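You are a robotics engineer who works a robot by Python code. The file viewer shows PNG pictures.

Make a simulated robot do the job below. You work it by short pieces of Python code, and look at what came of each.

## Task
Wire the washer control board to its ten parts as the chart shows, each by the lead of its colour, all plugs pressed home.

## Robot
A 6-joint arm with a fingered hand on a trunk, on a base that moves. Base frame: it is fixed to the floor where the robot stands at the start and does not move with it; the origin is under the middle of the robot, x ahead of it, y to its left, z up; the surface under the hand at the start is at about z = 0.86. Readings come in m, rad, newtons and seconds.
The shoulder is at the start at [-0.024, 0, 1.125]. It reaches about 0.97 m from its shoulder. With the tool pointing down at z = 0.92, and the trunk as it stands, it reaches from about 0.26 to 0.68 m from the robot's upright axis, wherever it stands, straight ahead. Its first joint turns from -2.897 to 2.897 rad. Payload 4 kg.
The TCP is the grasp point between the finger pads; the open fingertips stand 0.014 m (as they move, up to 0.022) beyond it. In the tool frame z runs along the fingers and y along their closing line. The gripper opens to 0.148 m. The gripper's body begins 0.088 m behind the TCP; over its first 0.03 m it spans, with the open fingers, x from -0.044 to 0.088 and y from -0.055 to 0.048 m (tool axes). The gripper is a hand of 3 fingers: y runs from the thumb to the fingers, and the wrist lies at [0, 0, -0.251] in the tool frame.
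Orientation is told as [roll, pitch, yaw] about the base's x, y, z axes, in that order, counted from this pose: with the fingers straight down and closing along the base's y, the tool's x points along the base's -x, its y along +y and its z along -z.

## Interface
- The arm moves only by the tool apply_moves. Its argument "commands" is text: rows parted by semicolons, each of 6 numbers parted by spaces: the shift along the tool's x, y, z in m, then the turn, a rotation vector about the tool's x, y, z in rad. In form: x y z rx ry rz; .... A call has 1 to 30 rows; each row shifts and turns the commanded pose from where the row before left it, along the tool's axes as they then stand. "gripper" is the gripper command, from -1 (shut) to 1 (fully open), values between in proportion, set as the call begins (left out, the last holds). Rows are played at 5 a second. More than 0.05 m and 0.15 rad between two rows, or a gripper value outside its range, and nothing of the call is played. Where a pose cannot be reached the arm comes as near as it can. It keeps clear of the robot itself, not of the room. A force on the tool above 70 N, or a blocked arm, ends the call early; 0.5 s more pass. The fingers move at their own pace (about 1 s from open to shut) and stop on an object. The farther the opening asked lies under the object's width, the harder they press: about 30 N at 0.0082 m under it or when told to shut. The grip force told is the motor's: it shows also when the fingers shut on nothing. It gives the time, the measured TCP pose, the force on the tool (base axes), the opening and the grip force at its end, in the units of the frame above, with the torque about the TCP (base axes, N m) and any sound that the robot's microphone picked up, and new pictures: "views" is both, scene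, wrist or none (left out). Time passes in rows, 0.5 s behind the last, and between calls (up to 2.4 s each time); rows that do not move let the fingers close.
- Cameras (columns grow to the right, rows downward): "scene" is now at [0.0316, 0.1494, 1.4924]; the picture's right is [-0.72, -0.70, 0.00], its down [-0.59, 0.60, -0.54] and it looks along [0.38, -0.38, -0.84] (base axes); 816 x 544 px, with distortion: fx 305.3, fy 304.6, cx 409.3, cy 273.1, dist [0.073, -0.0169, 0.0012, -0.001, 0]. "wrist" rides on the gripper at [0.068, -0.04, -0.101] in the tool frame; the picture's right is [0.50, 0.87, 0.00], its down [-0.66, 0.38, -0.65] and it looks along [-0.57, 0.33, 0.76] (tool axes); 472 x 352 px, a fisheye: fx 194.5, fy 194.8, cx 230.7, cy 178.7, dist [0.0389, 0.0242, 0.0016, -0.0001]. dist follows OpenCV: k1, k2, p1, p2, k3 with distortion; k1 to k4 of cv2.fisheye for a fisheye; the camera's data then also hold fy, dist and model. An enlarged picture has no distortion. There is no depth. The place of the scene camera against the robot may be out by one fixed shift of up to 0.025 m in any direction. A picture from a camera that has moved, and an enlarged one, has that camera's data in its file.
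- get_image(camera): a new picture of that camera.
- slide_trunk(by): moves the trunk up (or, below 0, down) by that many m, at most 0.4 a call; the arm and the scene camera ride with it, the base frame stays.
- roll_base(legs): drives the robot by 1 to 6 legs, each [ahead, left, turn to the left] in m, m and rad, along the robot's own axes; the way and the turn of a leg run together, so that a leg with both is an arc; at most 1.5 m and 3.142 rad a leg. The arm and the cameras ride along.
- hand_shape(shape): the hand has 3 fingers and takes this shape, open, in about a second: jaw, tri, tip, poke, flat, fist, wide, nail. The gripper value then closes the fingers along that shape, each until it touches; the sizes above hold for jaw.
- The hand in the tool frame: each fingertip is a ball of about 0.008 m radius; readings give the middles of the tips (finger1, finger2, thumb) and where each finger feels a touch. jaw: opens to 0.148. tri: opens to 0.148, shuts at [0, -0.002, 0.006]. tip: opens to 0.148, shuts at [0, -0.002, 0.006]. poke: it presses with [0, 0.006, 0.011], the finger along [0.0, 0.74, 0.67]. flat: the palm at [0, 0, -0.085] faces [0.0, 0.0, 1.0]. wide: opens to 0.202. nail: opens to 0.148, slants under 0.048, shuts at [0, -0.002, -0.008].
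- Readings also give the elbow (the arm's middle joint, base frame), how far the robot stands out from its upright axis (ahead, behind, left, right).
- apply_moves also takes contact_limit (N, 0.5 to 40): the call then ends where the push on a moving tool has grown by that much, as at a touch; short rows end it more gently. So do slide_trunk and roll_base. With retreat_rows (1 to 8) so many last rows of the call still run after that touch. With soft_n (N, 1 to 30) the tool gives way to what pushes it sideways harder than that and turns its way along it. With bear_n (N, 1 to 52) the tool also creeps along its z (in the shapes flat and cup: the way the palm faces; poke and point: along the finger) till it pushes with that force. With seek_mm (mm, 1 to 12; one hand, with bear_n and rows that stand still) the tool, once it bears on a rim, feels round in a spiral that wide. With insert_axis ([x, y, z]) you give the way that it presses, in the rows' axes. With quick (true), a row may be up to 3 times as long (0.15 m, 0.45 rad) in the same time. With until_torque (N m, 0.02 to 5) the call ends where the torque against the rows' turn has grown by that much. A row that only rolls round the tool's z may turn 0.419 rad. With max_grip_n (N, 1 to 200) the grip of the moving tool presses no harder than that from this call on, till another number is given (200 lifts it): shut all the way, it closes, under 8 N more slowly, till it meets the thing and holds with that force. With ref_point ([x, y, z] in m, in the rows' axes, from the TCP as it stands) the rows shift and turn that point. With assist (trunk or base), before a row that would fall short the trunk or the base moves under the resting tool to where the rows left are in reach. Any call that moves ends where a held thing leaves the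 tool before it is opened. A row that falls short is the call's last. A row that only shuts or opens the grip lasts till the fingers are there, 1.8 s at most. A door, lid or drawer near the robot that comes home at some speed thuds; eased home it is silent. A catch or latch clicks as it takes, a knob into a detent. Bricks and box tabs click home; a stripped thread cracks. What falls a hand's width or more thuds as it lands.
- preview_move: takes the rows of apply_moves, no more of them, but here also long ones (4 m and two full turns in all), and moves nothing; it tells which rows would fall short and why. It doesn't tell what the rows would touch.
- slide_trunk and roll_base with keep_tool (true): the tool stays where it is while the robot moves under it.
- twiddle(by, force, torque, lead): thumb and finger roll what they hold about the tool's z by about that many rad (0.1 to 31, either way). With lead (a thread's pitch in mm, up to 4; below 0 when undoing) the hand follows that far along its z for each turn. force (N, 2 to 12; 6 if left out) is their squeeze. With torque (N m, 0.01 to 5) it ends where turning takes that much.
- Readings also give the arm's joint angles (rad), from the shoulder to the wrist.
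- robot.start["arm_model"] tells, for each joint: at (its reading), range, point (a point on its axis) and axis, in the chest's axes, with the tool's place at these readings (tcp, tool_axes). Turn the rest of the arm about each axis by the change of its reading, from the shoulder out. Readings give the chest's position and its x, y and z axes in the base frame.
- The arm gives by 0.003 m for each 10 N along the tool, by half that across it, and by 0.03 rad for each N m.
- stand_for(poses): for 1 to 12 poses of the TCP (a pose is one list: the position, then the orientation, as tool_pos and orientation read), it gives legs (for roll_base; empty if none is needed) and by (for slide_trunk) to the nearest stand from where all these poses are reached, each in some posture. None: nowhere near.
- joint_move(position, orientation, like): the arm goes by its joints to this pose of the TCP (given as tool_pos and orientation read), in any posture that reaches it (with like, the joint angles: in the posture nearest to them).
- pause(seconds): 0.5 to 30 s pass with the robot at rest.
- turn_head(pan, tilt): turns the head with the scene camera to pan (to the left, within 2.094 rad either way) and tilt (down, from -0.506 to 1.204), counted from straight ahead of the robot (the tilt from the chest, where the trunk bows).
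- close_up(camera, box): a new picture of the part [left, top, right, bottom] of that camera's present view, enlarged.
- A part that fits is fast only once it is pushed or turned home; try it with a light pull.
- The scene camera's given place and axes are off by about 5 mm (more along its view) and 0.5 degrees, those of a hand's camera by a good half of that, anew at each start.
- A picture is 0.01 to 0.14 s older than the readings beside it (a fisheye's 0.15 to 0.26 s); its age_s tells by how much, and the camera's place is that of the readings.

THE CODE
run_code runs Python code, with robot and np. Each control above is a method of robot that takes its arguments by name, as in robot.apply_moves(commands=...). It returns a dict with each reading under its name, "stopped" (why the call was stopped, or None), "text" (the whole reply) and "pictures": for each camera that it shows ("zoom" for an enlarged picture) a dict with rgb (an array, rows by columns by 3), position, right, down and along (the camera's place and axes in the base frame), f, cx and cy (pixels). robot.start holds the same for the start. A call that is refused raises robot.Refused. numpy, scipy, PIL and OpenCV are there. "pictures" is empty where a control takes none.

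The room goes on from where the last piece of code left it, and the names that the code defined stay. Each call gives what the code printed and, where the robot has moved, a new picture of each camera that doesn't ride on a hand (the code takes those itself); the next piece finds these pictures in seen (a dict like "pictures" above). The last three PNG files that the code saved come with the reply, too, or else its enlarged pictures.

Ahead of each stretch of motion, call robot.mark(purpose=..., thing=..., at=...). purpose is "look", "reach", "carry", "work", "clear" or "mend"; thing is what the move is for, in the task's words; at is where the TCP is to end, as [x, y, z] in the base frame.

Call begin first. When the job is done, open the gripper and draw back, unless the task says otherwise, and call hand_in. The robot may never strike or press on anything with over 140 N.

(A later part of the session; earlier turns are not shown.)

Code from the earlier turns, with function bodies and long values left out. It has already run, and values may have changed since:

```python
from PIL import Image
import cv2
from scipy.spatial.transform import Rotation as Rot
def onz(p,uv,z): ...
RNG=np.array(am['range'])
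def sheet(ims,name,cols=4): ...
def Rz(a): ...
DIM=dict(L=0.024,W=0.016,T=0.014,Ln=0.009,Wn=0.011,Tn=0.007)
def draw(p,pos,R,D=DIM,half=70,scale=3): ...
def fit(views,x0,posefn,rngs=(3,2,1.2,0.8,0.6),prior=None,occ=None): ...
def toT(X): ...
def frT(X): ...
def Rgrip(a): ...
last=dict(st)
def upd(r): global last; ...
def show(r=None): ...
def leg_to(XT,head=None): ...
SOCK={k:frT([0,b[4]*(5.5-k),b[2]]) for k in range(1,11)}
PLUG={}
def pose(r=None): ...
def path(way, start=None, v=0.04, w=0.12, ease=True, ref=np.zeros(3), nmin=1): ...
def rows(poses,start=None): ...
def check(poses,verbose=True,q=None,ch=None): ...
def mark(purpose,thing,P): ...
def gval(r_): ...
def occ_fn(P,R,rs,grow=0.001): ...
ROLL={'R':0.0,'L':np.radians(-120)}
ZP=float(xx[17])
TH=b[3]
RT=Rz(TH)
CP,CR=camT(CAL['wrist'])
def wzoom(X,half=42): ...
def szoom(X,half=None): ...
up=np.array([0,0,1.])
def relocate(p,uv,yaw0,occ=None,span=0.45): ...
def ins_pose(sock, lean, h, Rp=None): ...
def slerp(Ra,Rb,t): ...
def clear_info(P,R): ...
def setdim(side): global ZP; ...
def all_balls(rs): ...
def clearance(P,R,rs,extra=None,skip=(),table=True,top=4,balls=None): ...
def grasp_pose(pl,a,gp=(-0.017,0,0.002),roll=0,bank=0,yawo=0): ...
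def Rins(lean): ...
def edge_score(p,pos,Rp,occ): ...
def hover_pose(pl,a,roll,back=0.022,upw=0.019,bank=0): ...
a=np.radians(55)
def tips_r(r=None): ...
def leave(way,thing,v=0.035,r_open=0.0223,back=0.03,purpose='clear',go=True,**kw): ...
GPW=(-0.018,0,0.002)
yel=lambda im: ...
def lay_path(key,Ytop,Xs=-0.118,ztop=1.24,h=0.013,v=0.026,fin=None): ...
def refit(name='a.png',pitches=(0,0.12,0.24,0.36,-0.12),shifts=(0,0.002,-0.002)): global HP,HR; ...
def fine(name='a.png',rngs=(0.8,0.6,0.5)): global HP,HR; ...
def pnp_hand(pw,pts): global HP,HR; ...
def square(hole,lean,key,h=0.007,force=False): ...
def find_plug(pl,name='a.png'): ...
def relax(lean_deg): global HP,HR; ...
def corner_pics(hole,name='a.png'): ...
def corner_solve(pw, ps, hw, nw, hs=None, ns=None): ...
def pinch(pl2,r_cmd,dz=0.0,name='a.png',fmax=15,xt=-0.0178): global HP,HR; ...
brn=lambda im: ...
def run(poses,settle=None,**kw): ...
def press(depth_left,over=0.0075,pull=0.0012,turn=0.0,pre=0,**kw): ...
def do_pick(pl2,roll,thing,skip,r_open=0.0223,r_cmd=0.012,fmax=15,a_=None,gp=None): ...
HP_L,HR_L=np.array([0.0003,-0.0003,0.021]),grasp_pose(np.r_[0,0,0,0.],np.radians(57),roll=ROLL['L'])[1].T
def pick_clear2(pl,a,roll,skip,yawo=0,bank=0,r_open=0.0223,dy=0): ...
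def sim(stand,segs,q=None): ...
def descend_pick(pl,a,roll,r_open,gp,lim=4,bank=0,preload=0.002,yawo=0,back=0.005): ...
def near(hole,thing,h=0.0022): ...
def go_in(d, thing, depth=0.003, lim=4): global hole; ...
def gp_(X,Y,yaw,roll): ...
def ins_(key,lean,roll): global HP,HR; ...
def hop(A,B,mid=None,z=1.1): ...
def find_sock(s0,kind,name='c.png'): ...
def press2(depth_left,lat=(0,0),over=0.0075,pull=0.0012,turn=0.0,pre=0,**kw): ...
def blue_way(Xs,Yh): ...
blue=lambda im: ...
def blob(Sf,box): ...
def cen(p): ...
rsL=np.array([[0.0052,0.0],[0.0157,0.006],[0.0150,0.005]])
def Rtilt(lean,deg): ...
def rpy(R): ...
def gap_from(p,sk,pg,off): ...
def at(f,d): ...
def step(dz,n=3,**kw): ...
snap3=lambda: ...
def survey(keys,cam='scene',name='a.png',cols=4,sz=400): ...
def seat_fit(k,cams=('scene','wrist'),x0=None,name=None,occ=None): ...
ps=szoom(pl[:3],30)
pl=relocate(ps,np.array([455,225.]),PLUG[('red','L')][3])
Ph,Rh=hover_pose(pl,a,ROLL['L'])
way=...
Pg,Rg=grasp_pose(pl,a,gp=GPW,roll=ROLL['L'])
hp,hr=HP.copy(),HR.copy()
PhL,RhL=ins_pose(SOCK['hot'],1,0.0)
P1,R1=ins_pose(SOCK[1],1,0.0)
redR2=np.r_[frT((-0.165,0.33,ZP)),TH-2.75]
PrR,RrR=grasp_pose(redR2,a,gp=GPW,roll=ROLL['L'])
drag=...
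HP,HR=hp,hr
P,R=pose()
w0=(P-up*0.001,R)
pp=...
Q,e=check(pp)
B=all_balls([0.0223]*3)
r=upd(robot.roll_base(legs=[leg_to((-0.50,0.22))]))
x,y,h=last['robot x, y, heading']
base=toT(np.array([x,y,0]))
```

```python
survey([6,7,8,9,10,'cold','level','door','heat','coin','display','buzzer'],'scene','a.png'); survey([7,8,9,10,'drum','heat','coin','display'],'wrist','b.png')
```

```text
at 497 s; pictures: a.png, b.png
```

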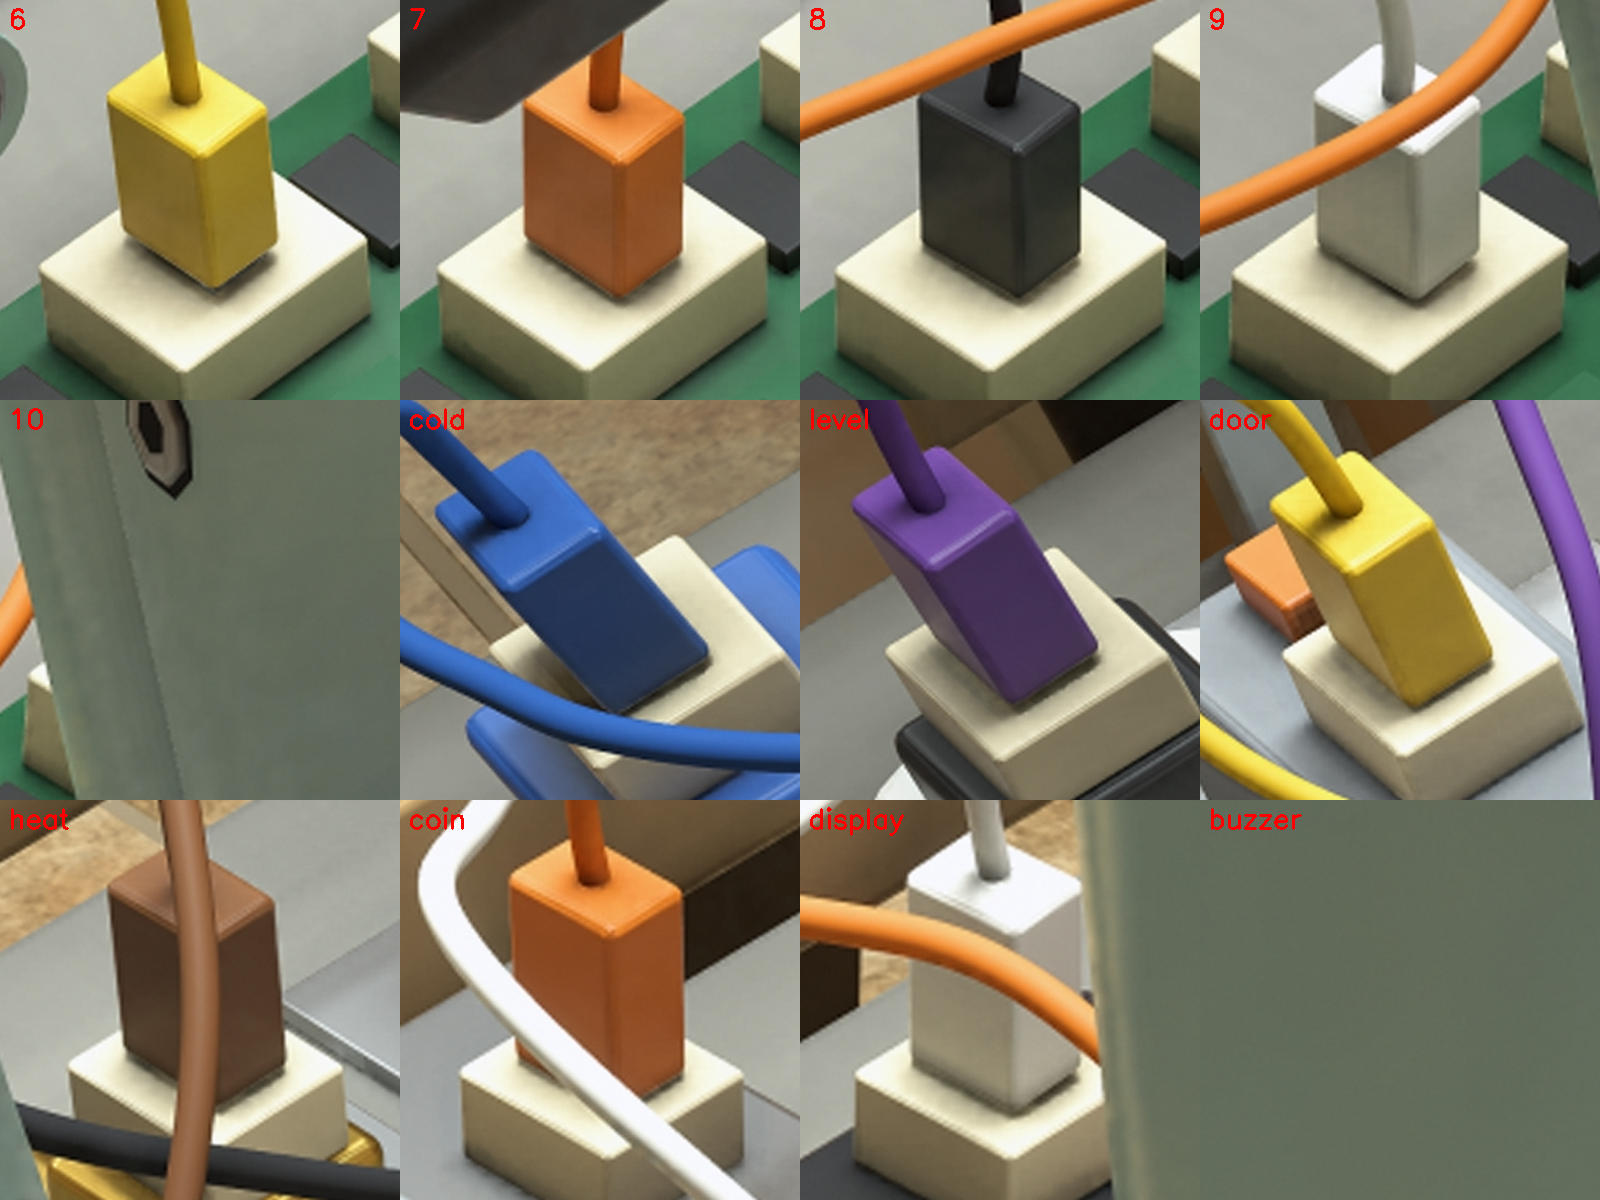

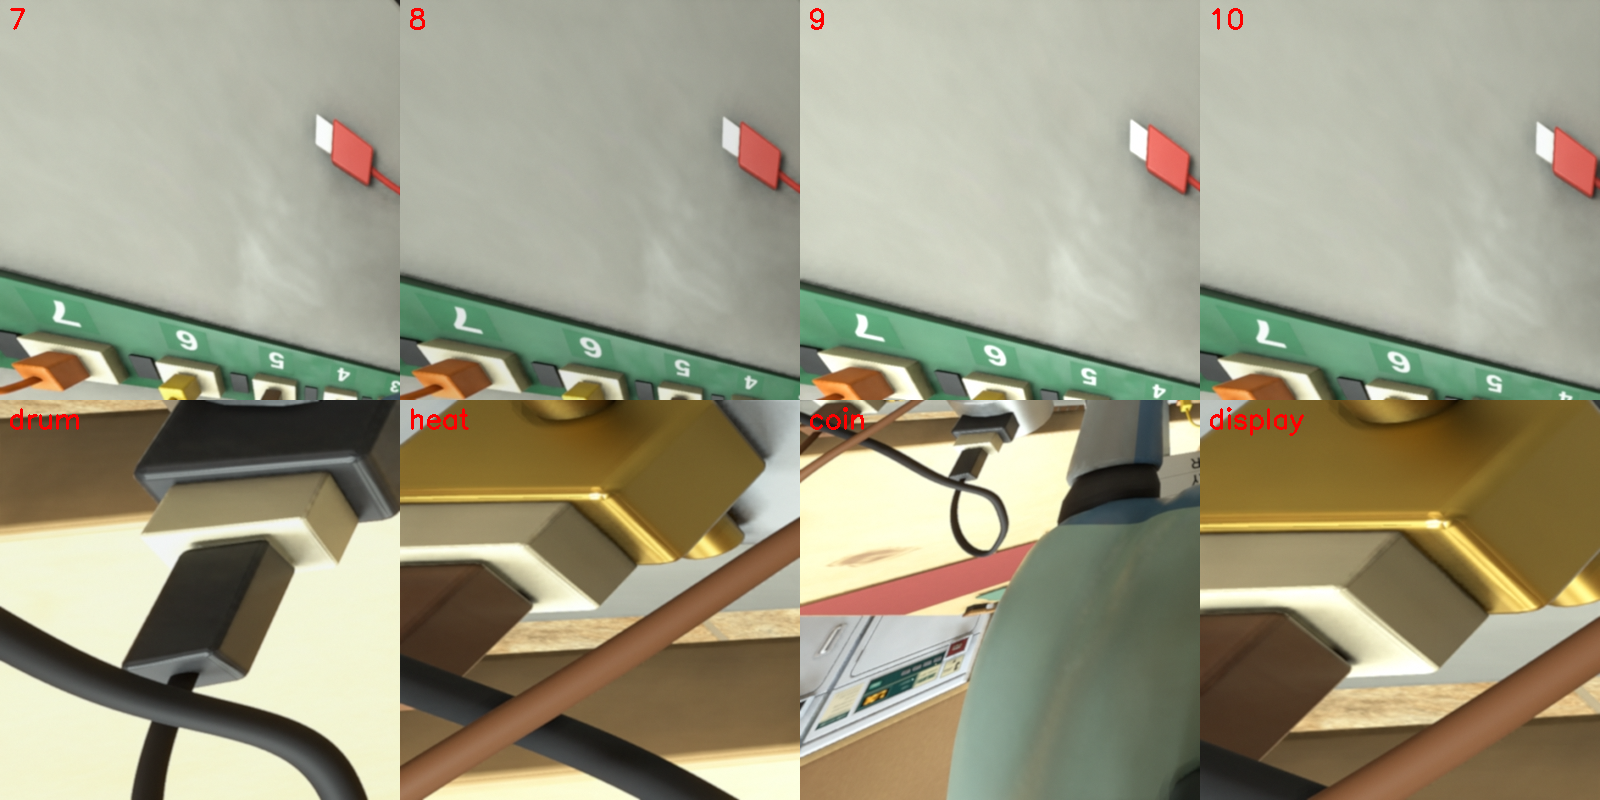

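```python
def regrip_pose(c,roll,lean=17,gp=(-0.0165,0,0.001),Rp=None):
    Rp=Rins('near') if Rp is None else Rp; Rr=Rp@Rgrip(np.radians(90-lean)); G=np.array([0,(DIM['W']/2+0.0065)/0.866/2,0.005])
    return c+Rp@np.array(gp)-Rr@G,Rr@Rz(roll)
setdim(True); print(DIM)
P,R=pose(); Bo=all_balls([0.0223]*3)
for rl in (0,-2.094,2.094):
    Pg4,Rg4=regrip_pose(SOCK[4]+up*0.0025,rl); print(rl,toT(Pg4),'turn %.2f'%Rot.from_matrix(Rg4@R.T).magnitude()); clear_info(Pg4,Rg4)
    print('  ',clearance(Pg4,Rg4,None,balls=Bo,top=4),clearance(Pg4-up*0.004,Rg4,[0.013,0.013,0.011],top=3,skip=('plug_4',)))
    Ph4=Pg4-RT[:,0]*0.022+up*0.024; pp=path([(frT((-0.062,0.10,0.975)),slerp(R,Rg4,0.7)),(Ph4,Rg4),(Pg4,Rg4)],v=0.025); check(pp)
for k in (5,6):
    Pk,Rk=regrip_pose(SOCK[k]+up*0.002,-2.094); check(path([(Pk,Rk)]))
```

```text
{'L': 0.024, 'W': 0.013, 'T': 0.018, 'Ln': 0.009, 'Wn': 0.0068, 'Tn': 0.0118, 'rb': 0.0012, 'rn': 0.0}
0 [-0.0096  0.09    0.9083] turn 1.47
  wrist [-0.083   0.09    1.1483] cam [-0.078   0.1606  0.9956] maxX fingers 0.015 low 0.887 tilt 17.0
   [(4.0, 'plug_4', 51), (9.0, 's4', 77), (14.7, 'board', 77), (14.8, 'plug_3', 18)] [(0.9, 's4', 77), (14.1, 'board', 77), (17.9, 'c3', 25)]
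n 16 ikerr 0.0000 max dq [0.02 0.05 0.   0.04 0.05 0.06 0.17] end q [ 0.29  0.46  0.    1.98  0.4   0.31 -0.65] min|q6| 0.31
-2.094 [-0.0096  0.09    0.9083] turn 0.83
  wrist [-0.083   0.09    1.1483] cam [-0.0793  0.0202  0.9952] maxX fingers 0.015 low 0.887 tilt 17.0
   [(4.0, 'plug_4', 51), (9.0, 's4', 25), (14.7, 'board', 25), (14.8, 'plug_3', 44)] [(1.4, 's4', 25), (13.5, 'board', 25), (17.9, 'c3', 51)]
n 11 ikerr 0.0000 max dq [0.01 0.05 0.   0.04 0.05 0.12 0.12] end q [ 0.29  0.46  0.    1.98  0.4   0.31 -2.74] min|q6| 0.31
2.094 [-0.0096  0.09    0.9083] turn 2.79
  wrist [-0.083   0.09    1.1483] cam [0.0377 0.0893 1.0309] maxX fingers 0.015 low 0.887 tilt 17.0
   [(4.0, 'plug_4', 25), (9.0, 's4', 51), (14.7, 'board', 51), (14.8, 'plug_3', 70)] [(1.4, 's4', 51), (13.5, 'board', 51), (17.9, 'c4', 25)]
n 27 ikerr 0.0758 max dq [0.09 0.05 0.   0.21 1.8  0.44 1.61] end q [ 0.29  0.46  0.    1.98 -2.74 -0.31 -1.7 ] min|q6| 0.05
n 9 ikerr 0.0000 max dq [0.01 0.03 0.   0.01 0.06 0.1  0.15] end q [ 0.41  0.5   0.    1.9   0.47  0.38 -2.92] min|q6| 0.38
n 9 ikerr 0.0025 max dq [0.03 0.04 0.   0.01 0.06 0.09 0.17] end q [ 0.52  0.56  0.    1.8   0.47  0.46 -3.  ] min|q6| 0.46
at 497 s; pictures: none, as the robot has not moved
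```

```python
GR=(-0.0175,0,0.001); LE=13
Pg4,Rg4=regrip_pose(SOCK[4]+up*0.0025,0,LE,GR); Ph4=Pg4-RT[:,0]*0.024+up*0.02
pp=path([(frT((-0.068,0.10,0.975)),slerp(R,Rg4,0.75)),(Ph4,Rg4)],v=0.025); Q,e=check(pp+[(Pg4,Rg4)])
cl=min(clearance(P_,R_,None,top=1,balls=Bo)[0] for P_,R_ in pp); print(cl)
if e<0.002 and cl[0]>6:
    mark('mend','green lead',Pg4); run(pp)
    def fit_seated(k,gap=0.002,name='a.png'):
        P,R=pose(); occ=occ_fn(P,R,tips_r(),0.002); c=SOCK[k]+up*gap; pw=wzoom(c+up*0.008,40); Rp=Rins('near'); best=None
        for dx,dy in ((0,0),(0.003,0),(-0.003,0),(0,0.003),(0,-0.003)):
            f=lambda x,i=0:(c+RT@np.r_[x[:2],0],Rot.from_rotvec(RT@np.r_[x[2:4],0]).as_matrix()@Rp,DIM)
            x,e=fit([pw],np.array([dx,dy,0,0.]),f,rngs=(4,3,2,1.2,0.8),occ=occ,prior=lambda x:x[2:4]/0.2*0.3); s_=edge_score(pw,f(x)[0],f(x)[1],occ)
            if best is None or s_>best[0]: best=(s_,x,f(x))
        print('seated',k,'score %.0f'%best[0],best[1].round(4)); Image.fromarray(draw(pw,best[2][0],best[2][1],half=200,scale=1.6)).save(name); return best[2][:2]
    c4,Rp4=fit_seated(4,0.0025); survey([4,5,6,7],'wrist','b.png')
```

```text
n 16 ikerr 0.0000 max dq [0.02 0.08 0.   0.08 0.05 0.05 0.17] end q [ 0.28  0.48  0.    1.92  0.25  0.41 -0.49] min|q6| 0.41
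(15.0, 'plug_4', 51)
t 500.1 stop None T [-0.0332  0.0902  0.9313] F [-0.2, 0.1, -0.3] M [0.02, 0.01, -0.02] gap 0.029 gf 0.0
    {'mean force': [0.22, 0.18, 0.0], 'fingertips': [[0.0199, 0.0109, 0.0064], [-0.0195, 0.0118, 0.006], [0.0006, -0.0225, 0.0059]], 'joint angles': [0.297, 0.393, 0.0, 1.993, 0.253, 0.424, -0.513], "joints allow a turn about the tool's z of": [3.491, -2.443], 'stops so far': 1}
seated 4 score 17 [-0.0022 -0.0016 -0.0175  0.3177]
at 500 s; pictures: scene, a.png, b.png
```

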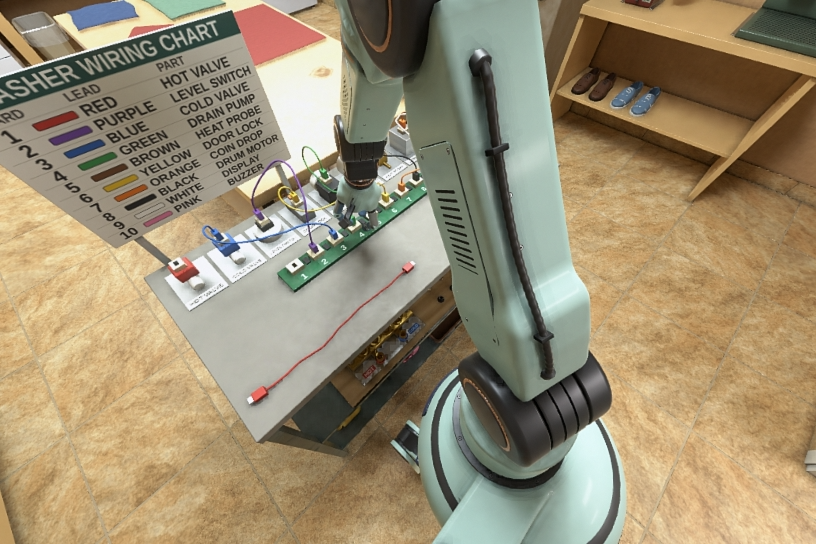

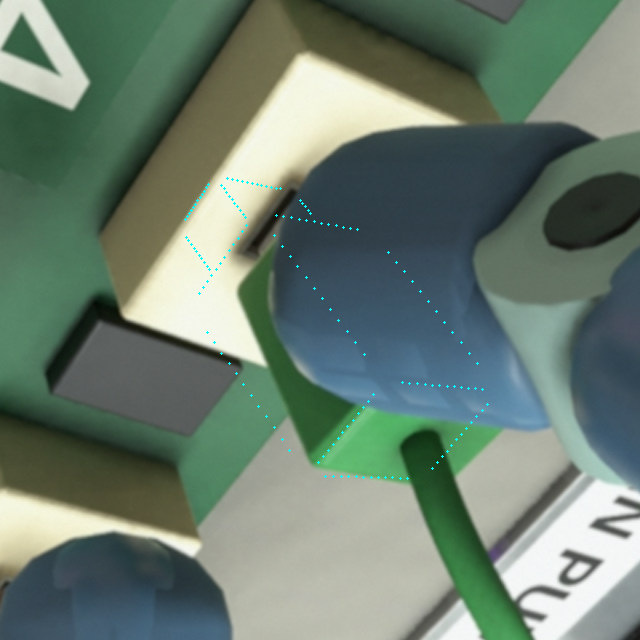

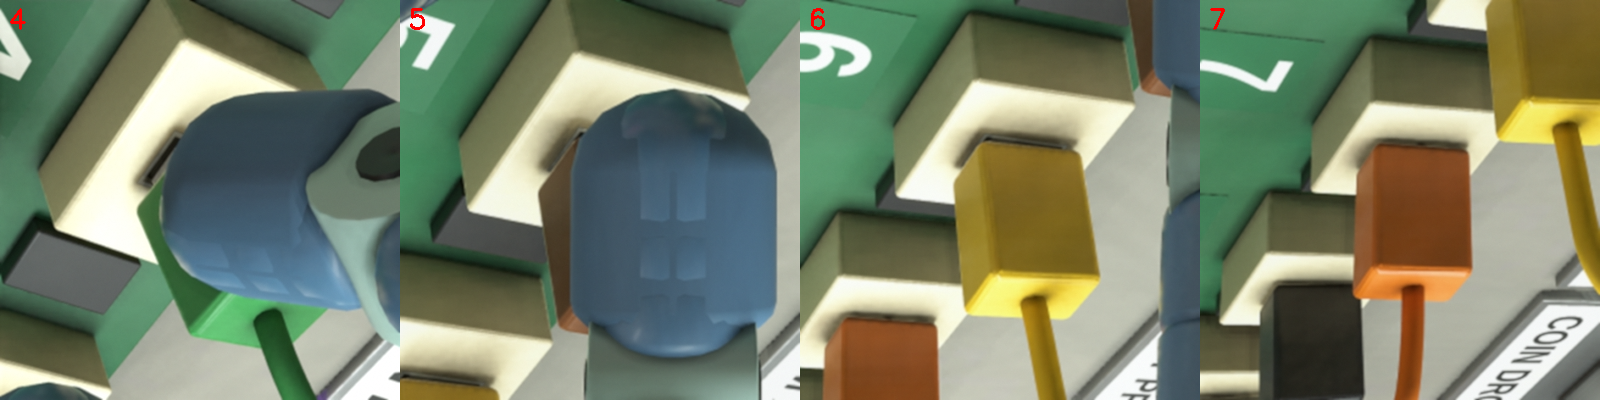

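```python
P,R=pose(); c=SOCK[4]+up*0.008; pw=wzoom(c,max(8,0.027/np.linalg.norm(c-P-R@CP)*195)); k_=pw['rgb'].shape[0]/400
A_=np.array([toT(v) for v in onz(pw,np.array([(182,38),(55,230)])*k_,SOCK[4][2])]); print(A_, 'centre',A_.mean(0)+[0.0138,0,0])
B_=np.array([toT(v) for v in onz(pw,np.array([(188,332),(138,207)])*k_,SOCK[4][2]+0.026)]); print('plug top near-right corner',B_[0])
```

```text
[[-0.0131  0.1087  0.8867]
 [-0.0125  0.0748  0.8867]] centre [0.001  0.0918 0.8867]
plug top near-right corner [-0.0025  0.083   0.9127]
at 500 s; pictures: 1274_zoom.png
```

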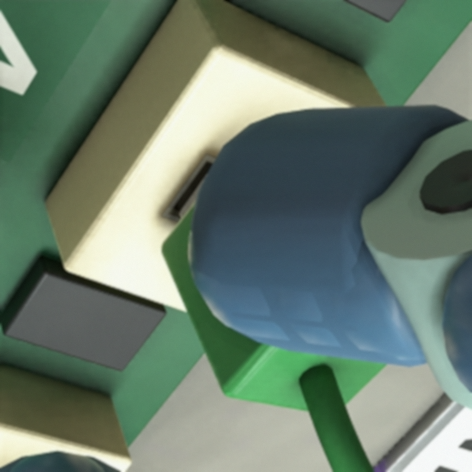

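```python
c4=frT((0.0035,0.0913,0.8892)); Pg4,Rg4=regrip_pose(c4,0,LE,GR)
pp=path([(Pg4-RT[:,0]*0.008+up*0.006,Rg4),(Pg4,Rg4)],v=0.006,ease=False)+[(Pg4,Rg4)]*2
mark('mend','green lead',Pg4); r=run(pp,contact_limit=5)
if not r['stopped']:
    r=run([pose()]*4,gripper=gval(0.009),max_grip_n=14)
    P,R=pose(); print('touch',[None if t is None else (toT(P+R@np.array(t))-toT(SOCK[4])).round(4) for t in r['touch']])
snapw=lambda k:(lambda P,R:wzoom(SOCK[k]+up*0.006,max(8,0.024/np.linalg.norm(SOCK[k]-P-R@CP)*195))['rgb'])(*pose())
snaps=lambda k:szoom(SOCK[k]+up*0.008,10)['rgb'][72:472,208:608]
g0=[snapw(4),snaps(4)]; sheet([cv2.resize(i,(700,700),interpolation=cv2.INTER_CUBIC) for i in g0],'a.png')
```

```text
t 502.0 stop None T [-0.0066  0.0908  0.9095] F [0.2, 0.1, 0.3] M [0.02, -0.01, 0.0] gap 0.029 gf 0.0
    {'mean force': [0.46, 0.05, 0.0], 'fingertips': [[0.0199, 0.0109, 0.0064], [-0.0195, 0.0118, 0.006], [0.0006, -0.0225, 0.0059]], 'joint angles': [0.276, 0.48, 0.0, 1.906, 0.239, 0.419, -0.482], "joints allow a turn about the tool's z of": [3.491, -2.443], 'stops so far': 1}
t 504.2 stop None T [-0.0068  0.0912  0.9087] F [-0.3, 1.2, -0.5] M [0.03, 0.04, -0.04] gap 0.0071 gf 9.6
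    {'mean force': [0.04, 0.34, 0.21], 'fingertips': [[0.01, 0.0054, 0.0062], [-0.0143, 0.0071, 0.0056], [-0.0006, -0.0064, 0.005]], 'touch': [[0.0051, 0.005, 0.0063], [-0.0078, 0.0071, 0.0048], [-0.0002, -0.001, 0.007]], 'joint angles': [0.276, 0.482, 0.0, 1.906, 0.241, 0.419, -0.483], "joints allow a turn about the tool's z of": [3.491, -2.443], 'stops so far': 1}
touch [array([-0.0006,  0.0063,  0.017 ]), array([ 0.0012, -0.0066,  0.0189]), array([-0.0062,  0.001 ,  0.0149])]
at 504 s; pictures: scene, a.png
```

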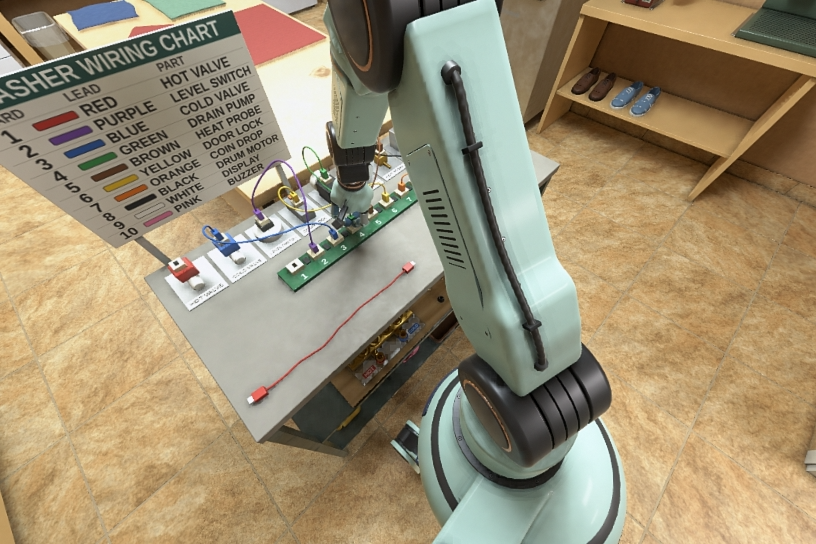

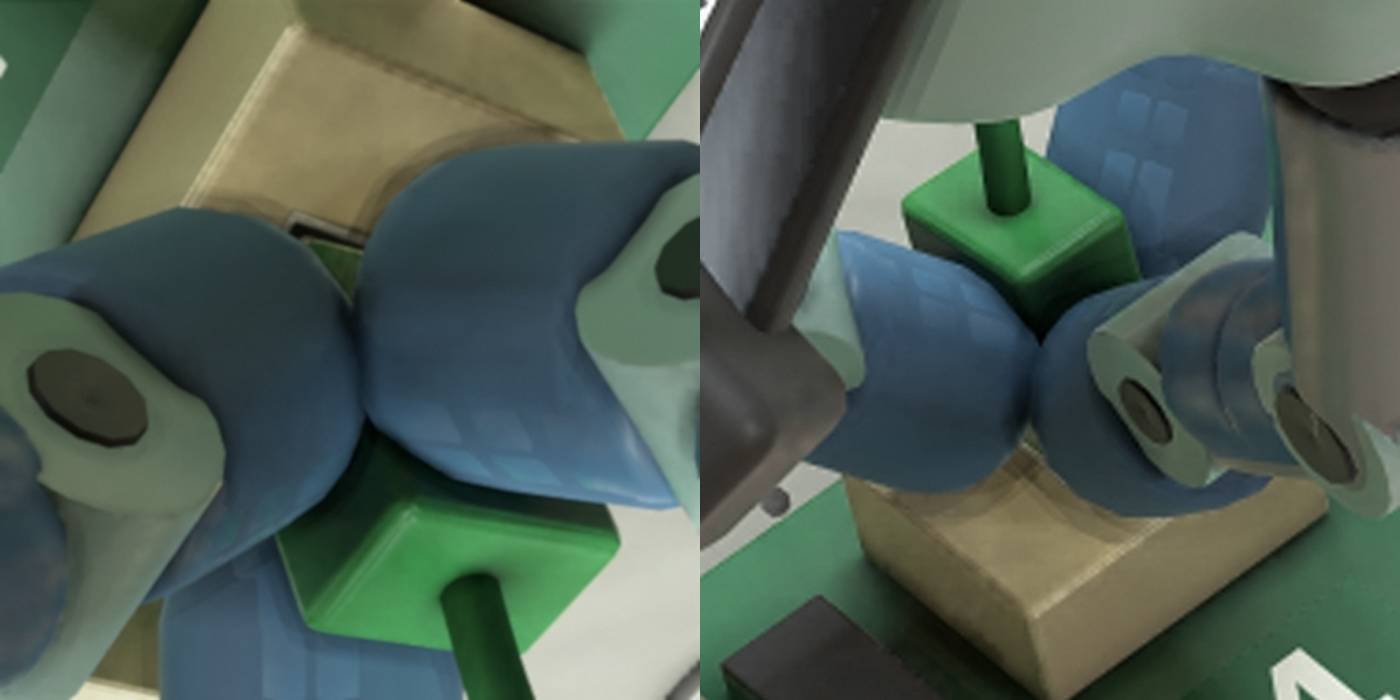

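```python
def stepv(d,n=2,**kw):
    P,R=pose(); r=upd(robot.apply_moves(commands='; '.join(rows([(P+RT@np.array(d)*0.5,R)]+[(P+RT@np.array(d),R)]*(n+1))),**kw)); print('d',np.array(d)*1000,'F',(np.array(r['mean force'] or r['wrist_force'])@RT).round(1),'T',toT(np.array(r['tool_pos'])).round(4),'gf',r['grip_force'],r.get('heard'),r['stopped']); return r
mark('mend','green lead',pose()[0]-up*0.003)
ims=[g0[1]]; imw=[g0[0]]
r=stepv((-0.0015,0,-0.002)); ims.append(snaps(4)); imw.append(snapw(4))
if r['mean force'][2]<12: r=stepv((-0.0008,0,-0.0025)); ims.append(snaps(4)); imw.append(snapw(4))
if r['mean force'][2]<10: r=stepv((0,0,-0.0025)); ims.append(snaps(4)); imw.append(snapw(4))
rs_=lambda L:np.hstack([cv2.resize(i,(450,450),interpolation=cv2.INTER_CUBIC) for i in L])
Image.fromarray(np.vstack([rs_(ims),rs_(imw)])).save('a.png')
```

```text
d [-1.5  0.  -2. ] F [0.7 0.4 2. ] T [-0.0094  0.0915  0.9079] gf 14.1 None None
d [-0.8  0.  -2.5] F [0.3 1.8 6.6] T [-0.0097  0.0909  0.9081] gf 13.7 None None
d [ 0.   0.  -2.5] F [-0.   2.   8.5] T [-0.0094  0.0928  0.9041] gf 13.9 None None
at 507 s; pictures: scene, a.png
```

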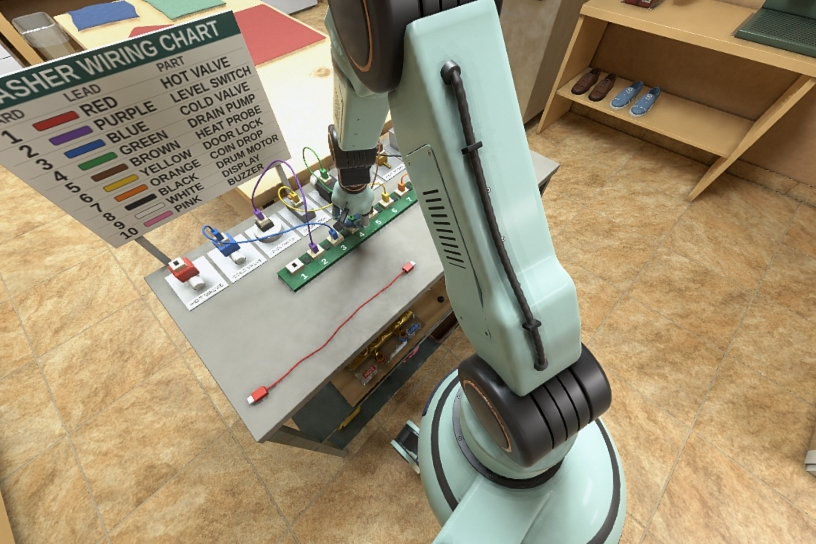

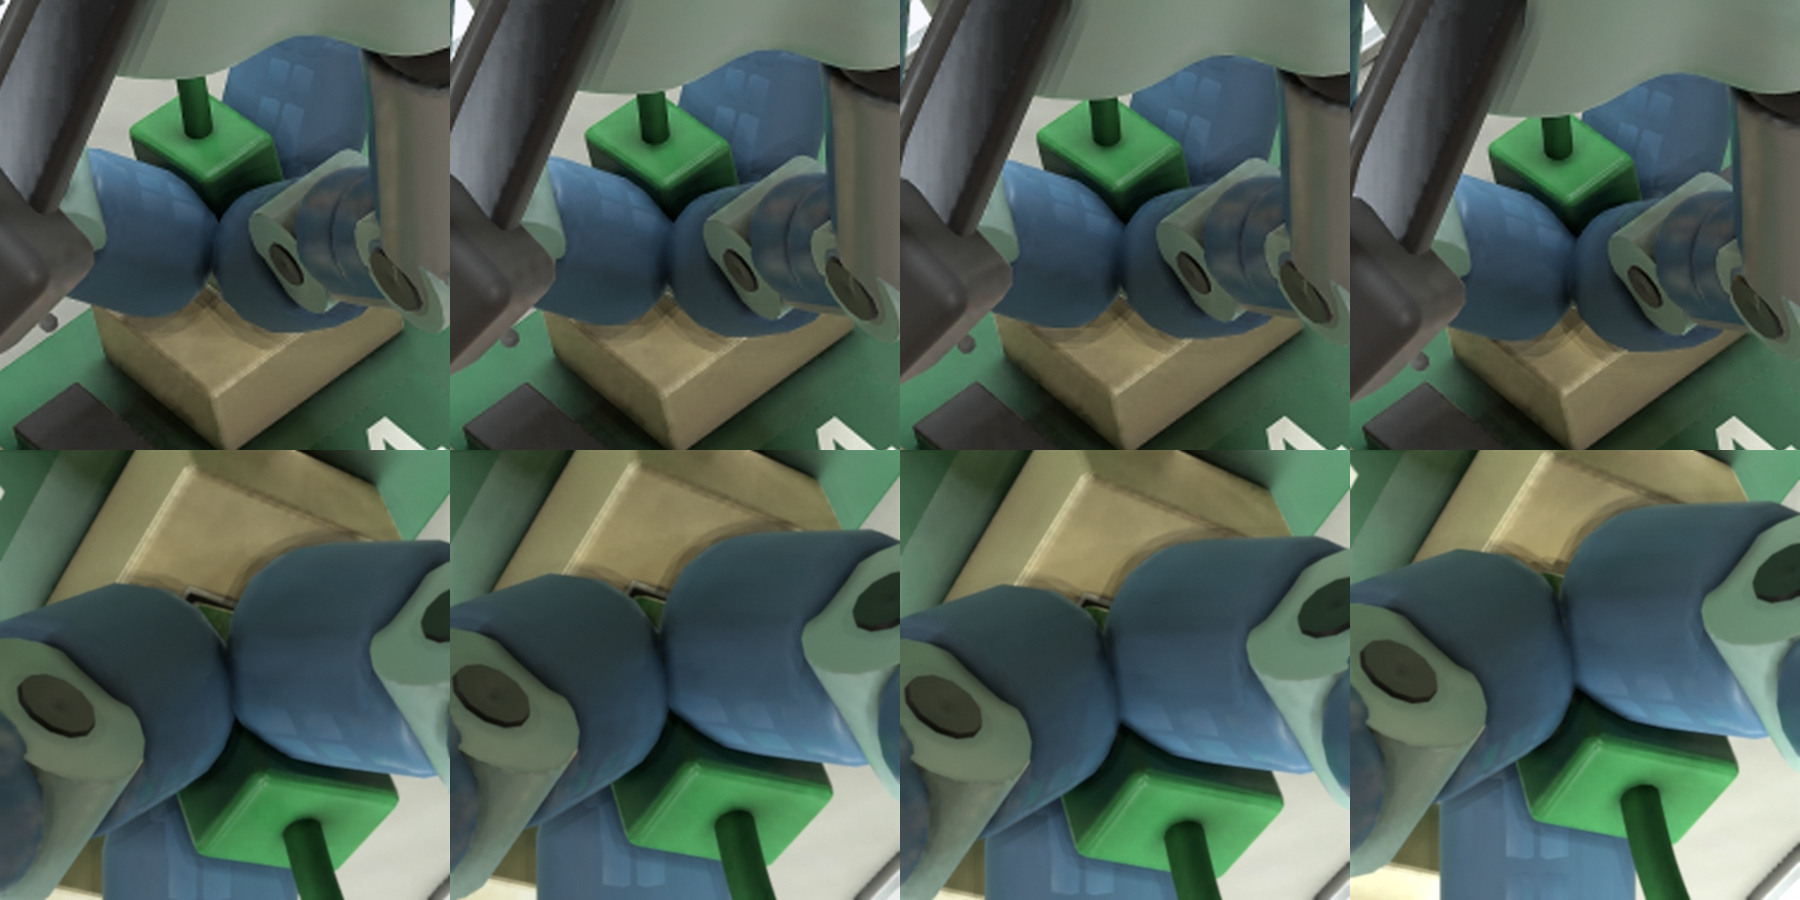

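```python
ims=[ims[-1]]; imw=[imw[-1]]
for i in range(3):
    r=stepv((0,0,-0.0015),max_grip_n=16); ims.append(snaps(4)); imw.append(snapw(4))
    if r['mean force'][2]>13: break
Image.fromarray(np.vstack([rs_(ims),rs_(imw)])).save('a.png')
```

```text
d [ 0.   0.  -1.5] F [-1.   0.9 10.8] T [-0.0103  0.0941  0.9044] gf 15.7 None None
d [ 0.   0.  -1.5] F [-1.4  2.6 13.5] T [-0.011   0.0918  0.9034] gf 16.4 None None
at 509 s; pictures: scene, a.png
```

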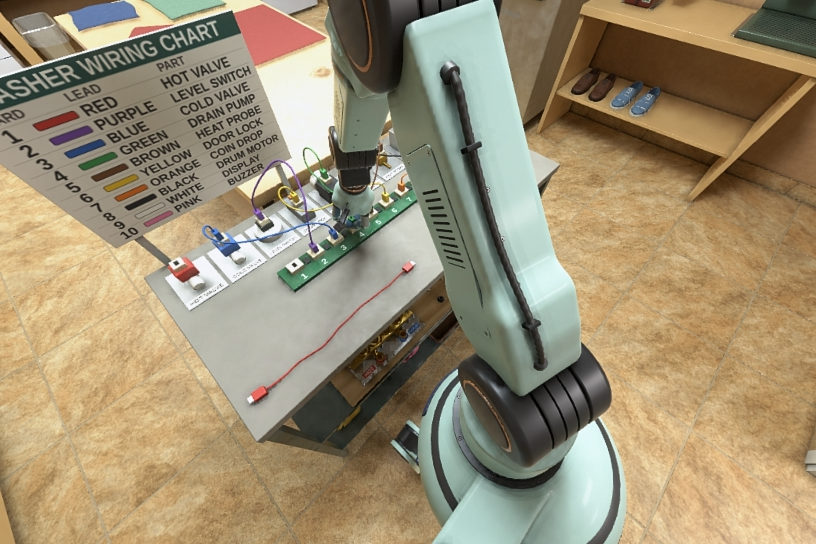

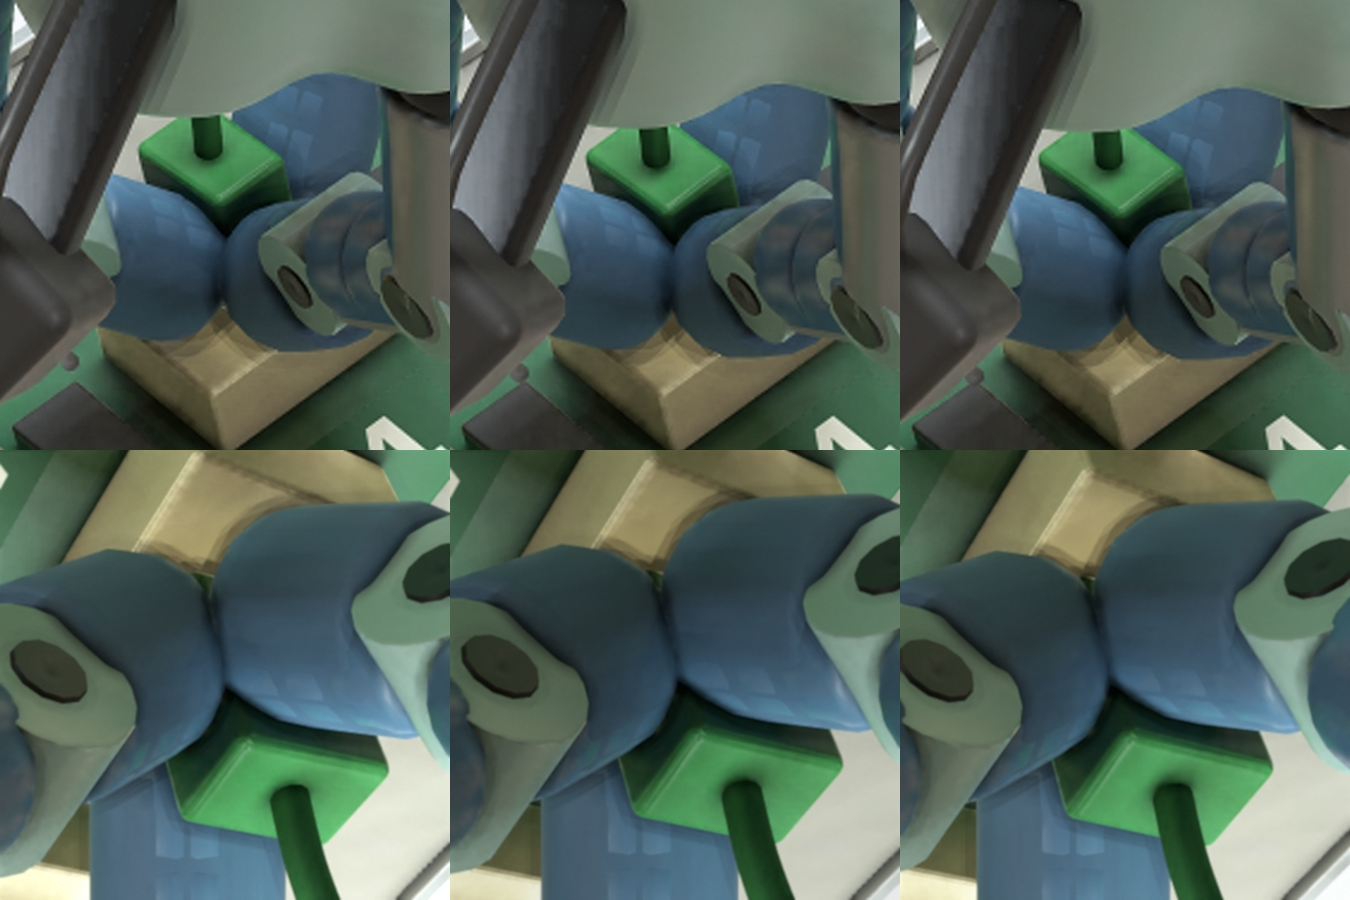

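```python
mark('mend','green lead',pose()[0]+up*0.010)
ims=[ims[-1]]; imw=[imw[-1]]
for d in ((0,0.0005,0.0075),(0,0,0.003),(0,0,0.003)):
    r=stepv(d,n=1); ims.append(snaps(4)); imw.append(snapw(4))
    if r['stopped']: break
Image.fromarray(np.vstack([rs_(ims),rs_(imw)])).save('a.png')
```

```text
Traceback (most recent call last):
  File "code309", line 4, in <module>
    r=stepv(d,n=1); ims.append(snaps(4)); imw.append(snapw(4))
  File "code307", line 2, in stepv
    P,R=pose(); r=upd(robot.apply_moves(commands='; '.join(rows([(P+RT@np.array(d)*0.5,R)]+[(P+RT@np.array(d),R)]*(n+1))),**kw)); print('d',np.array(d)*1000,'F',(np.array(r['mean force'] or r['wrist_force'])@RT).round(1),'T',toT(np.array(r['tool_pos'])).round(4),'gf',r['grip_force'],r.get('heard'),r['stopped']); return r
                                                                                                                                                                           ~^^^^^^^^^^^^^^
KeyError: 'mean force'
at 510 s; pictures: scene
```

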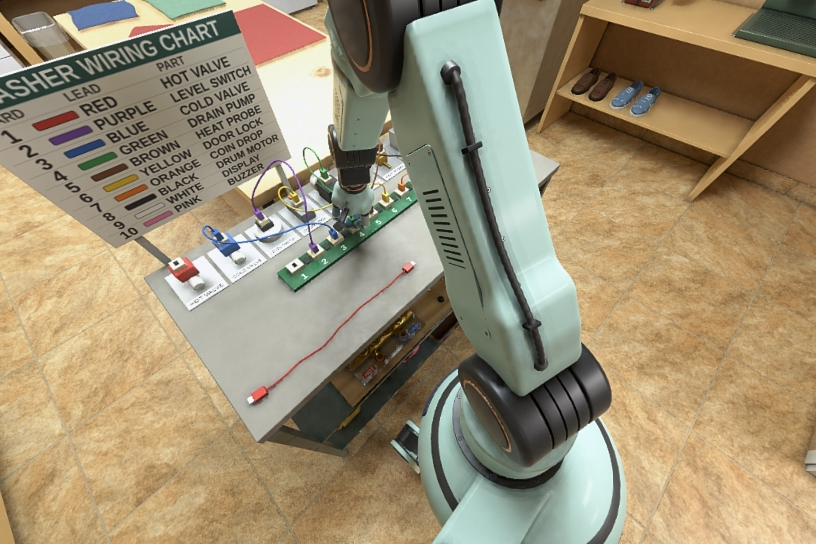

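```python
def Fm(r): return np.array(r.get('mean force') or r['wrist_force'])@RT
def stepv(d,n=2,**kw):
    P,R=pose(); r=upd(robot.apply_moves(commands='; '.join(rows([(P+RT@np.array(d)*0.5,R)]+[(P+RT@np.array(d),R)]*(n+1))),**kw)); print('d',np.array(d)*1000,'F',Fm(r).round(1),'T',toT(np.array(r['tool_pos'])).round(4),'gf',r['grip_force'],r.get('heard'),r['stopped']); return r
print(Fm(last),toT(pose()[0]),last.get('heard'),last['stopped'])
ims.append(snaps(4)); imw.append(snapw(4))
r=stepv((0,0,0.003)); ims.append(snaps(4)); imw.append(snapw(4))
Image.fromarray(np.vstack([rs_(ims),rs_(imw)])).save('a.png')
```

```text
[-0.2742  2.5169  0.    ] [-0.0088  0.093   0.9048] None None
d [0. 0. 3.] F [ 0.3  2.3 -1.1] T [-0.0092  0.092   0.9082] gf 11.5 None None
at 511 s; pictures: scene, a.png
```

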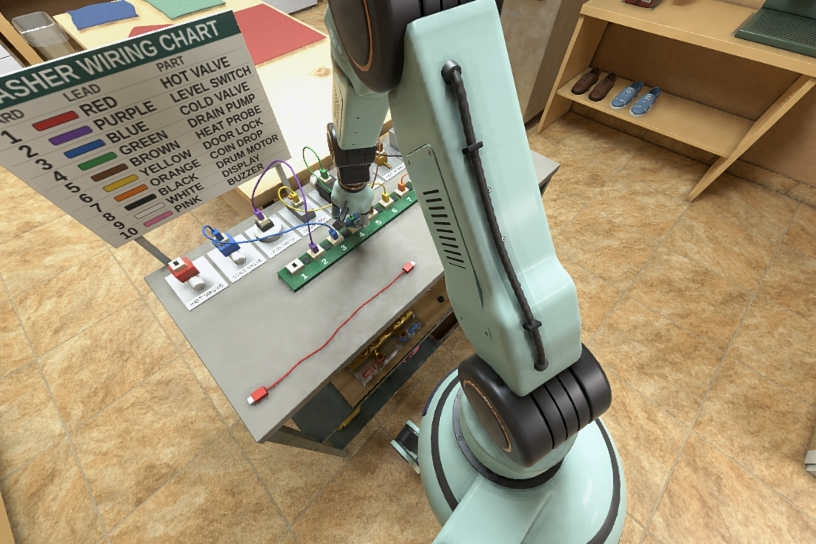

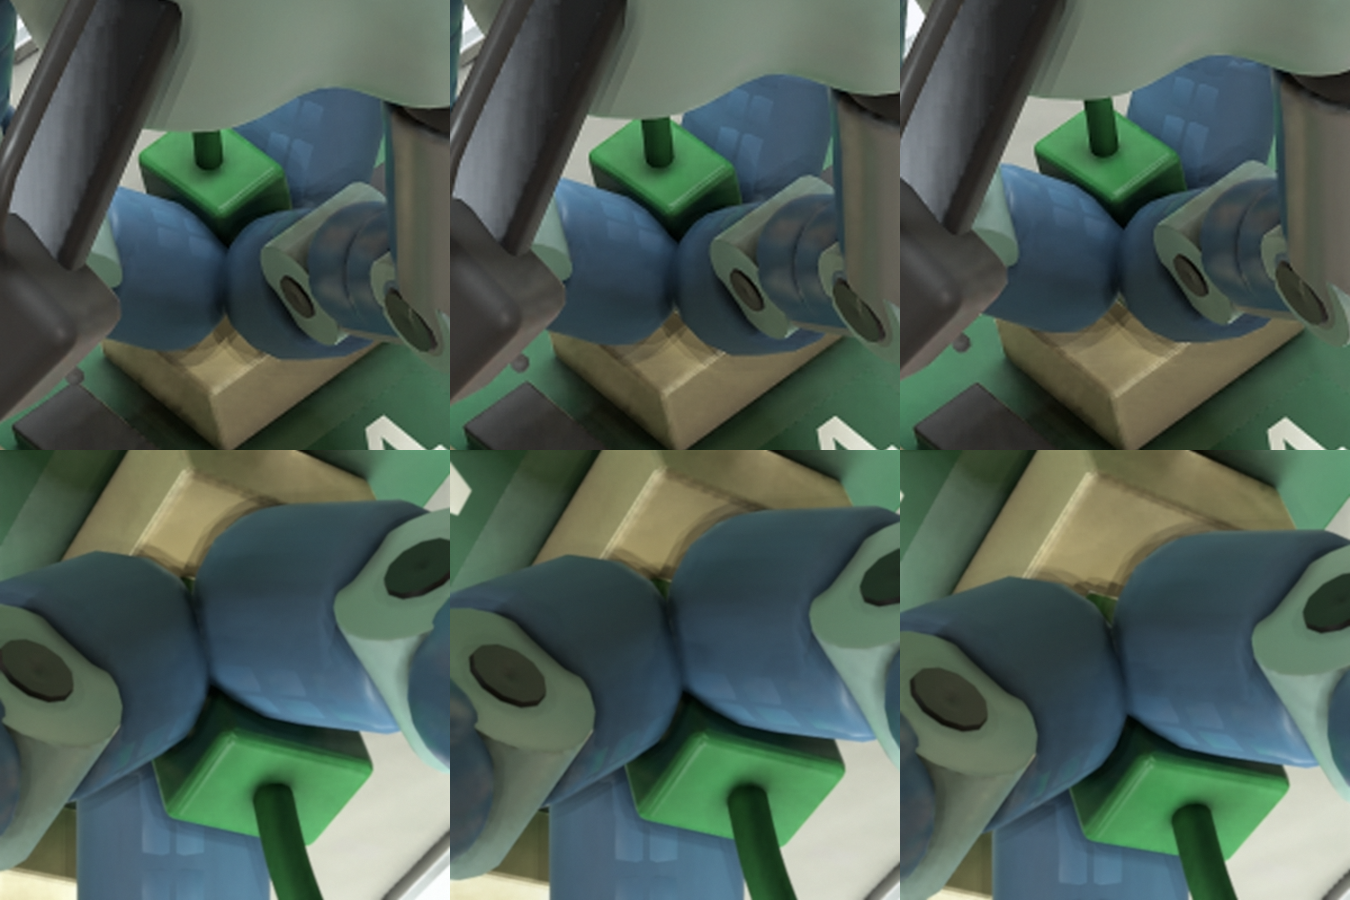

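```python
P,R=pose(); pp=[(P+RT@np.array([0,0.0005*f,0.0092*f]),R) for f in (0.33,0.66,1)]
r=run(pp,contact_limit=8,settle=2); print(Fm(r))
P,R=pose(); Rp=Rins('near'); HR=R.T@Rp; HP=R.T@(SOCK[4]+RT@np.array([0.0005,0.001,0.0115])-P)
refit(pitches=(0,0.12,-0.12),shifts=(0,0.002,-0.002)); hole=find_sock(SOCK[4],'board'); P,R=pose(); print('axis',(R@HR[:,0])@RT)
pw,ps=corner_pics(hole,'b.png')
```

```text
t 512.5 stop None T [-0.0103  0.0926  0.9173] F [-0.4, 0.4, -0.1] M [0.0, 0.0, -0.02] gap 0.0063 gf 11.3
    {'mean force': [-0.06, 0.04, 0.2], 'fingertips': [[0.0097, 0.0048, 0.0054], [-0.0127, 0.007, 0.005], [-0.0004, -0.006, 0.0036]], 'touch': [[0.0053, 0.0047, 0.0056], [-0.0076, 0.0072, 0.0047], [-0.0001, 0.0002, 0.006]], 'joint angles': [0.274, 0.457, 0.0, 1.915, 0.23, 0.431, -0.473], "joints allow a turn about the tool's z of": [3.491, -2.443], 'heard': 'pop', 'stops so far': 1}
[-0.0684  0.0227  0.2   ]
in hand shift [-0.      0.      0.     -0.0059 -0.0001 -0.0006] fit 0.010 score 17
   lean 16.6 deg
   tip [-0.0149 -0.0109  0.0042] touch [-0.0147 -0.0065  0.0044]
   tip [-0.0161  0.0116  0.003 ] touch [-0.0164  0.0065  0.0027]
   tip [-0.0136 -0.0012  0.0154] touch [-0.0131 -0.0012  0.0088]
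socket shift [-0.0015  0.0018  0.    ] yaw 0.003 fit 0.025 | free [-0.0015  0.0018  0.    ] 0.028 [5 0 0 6] | nose-hole [0.0001 0.     0.0021]
axis [-0.0644  0.0097 -0.9979]
at 513 s; pictures: scene, a.png, c.png, b.png
```

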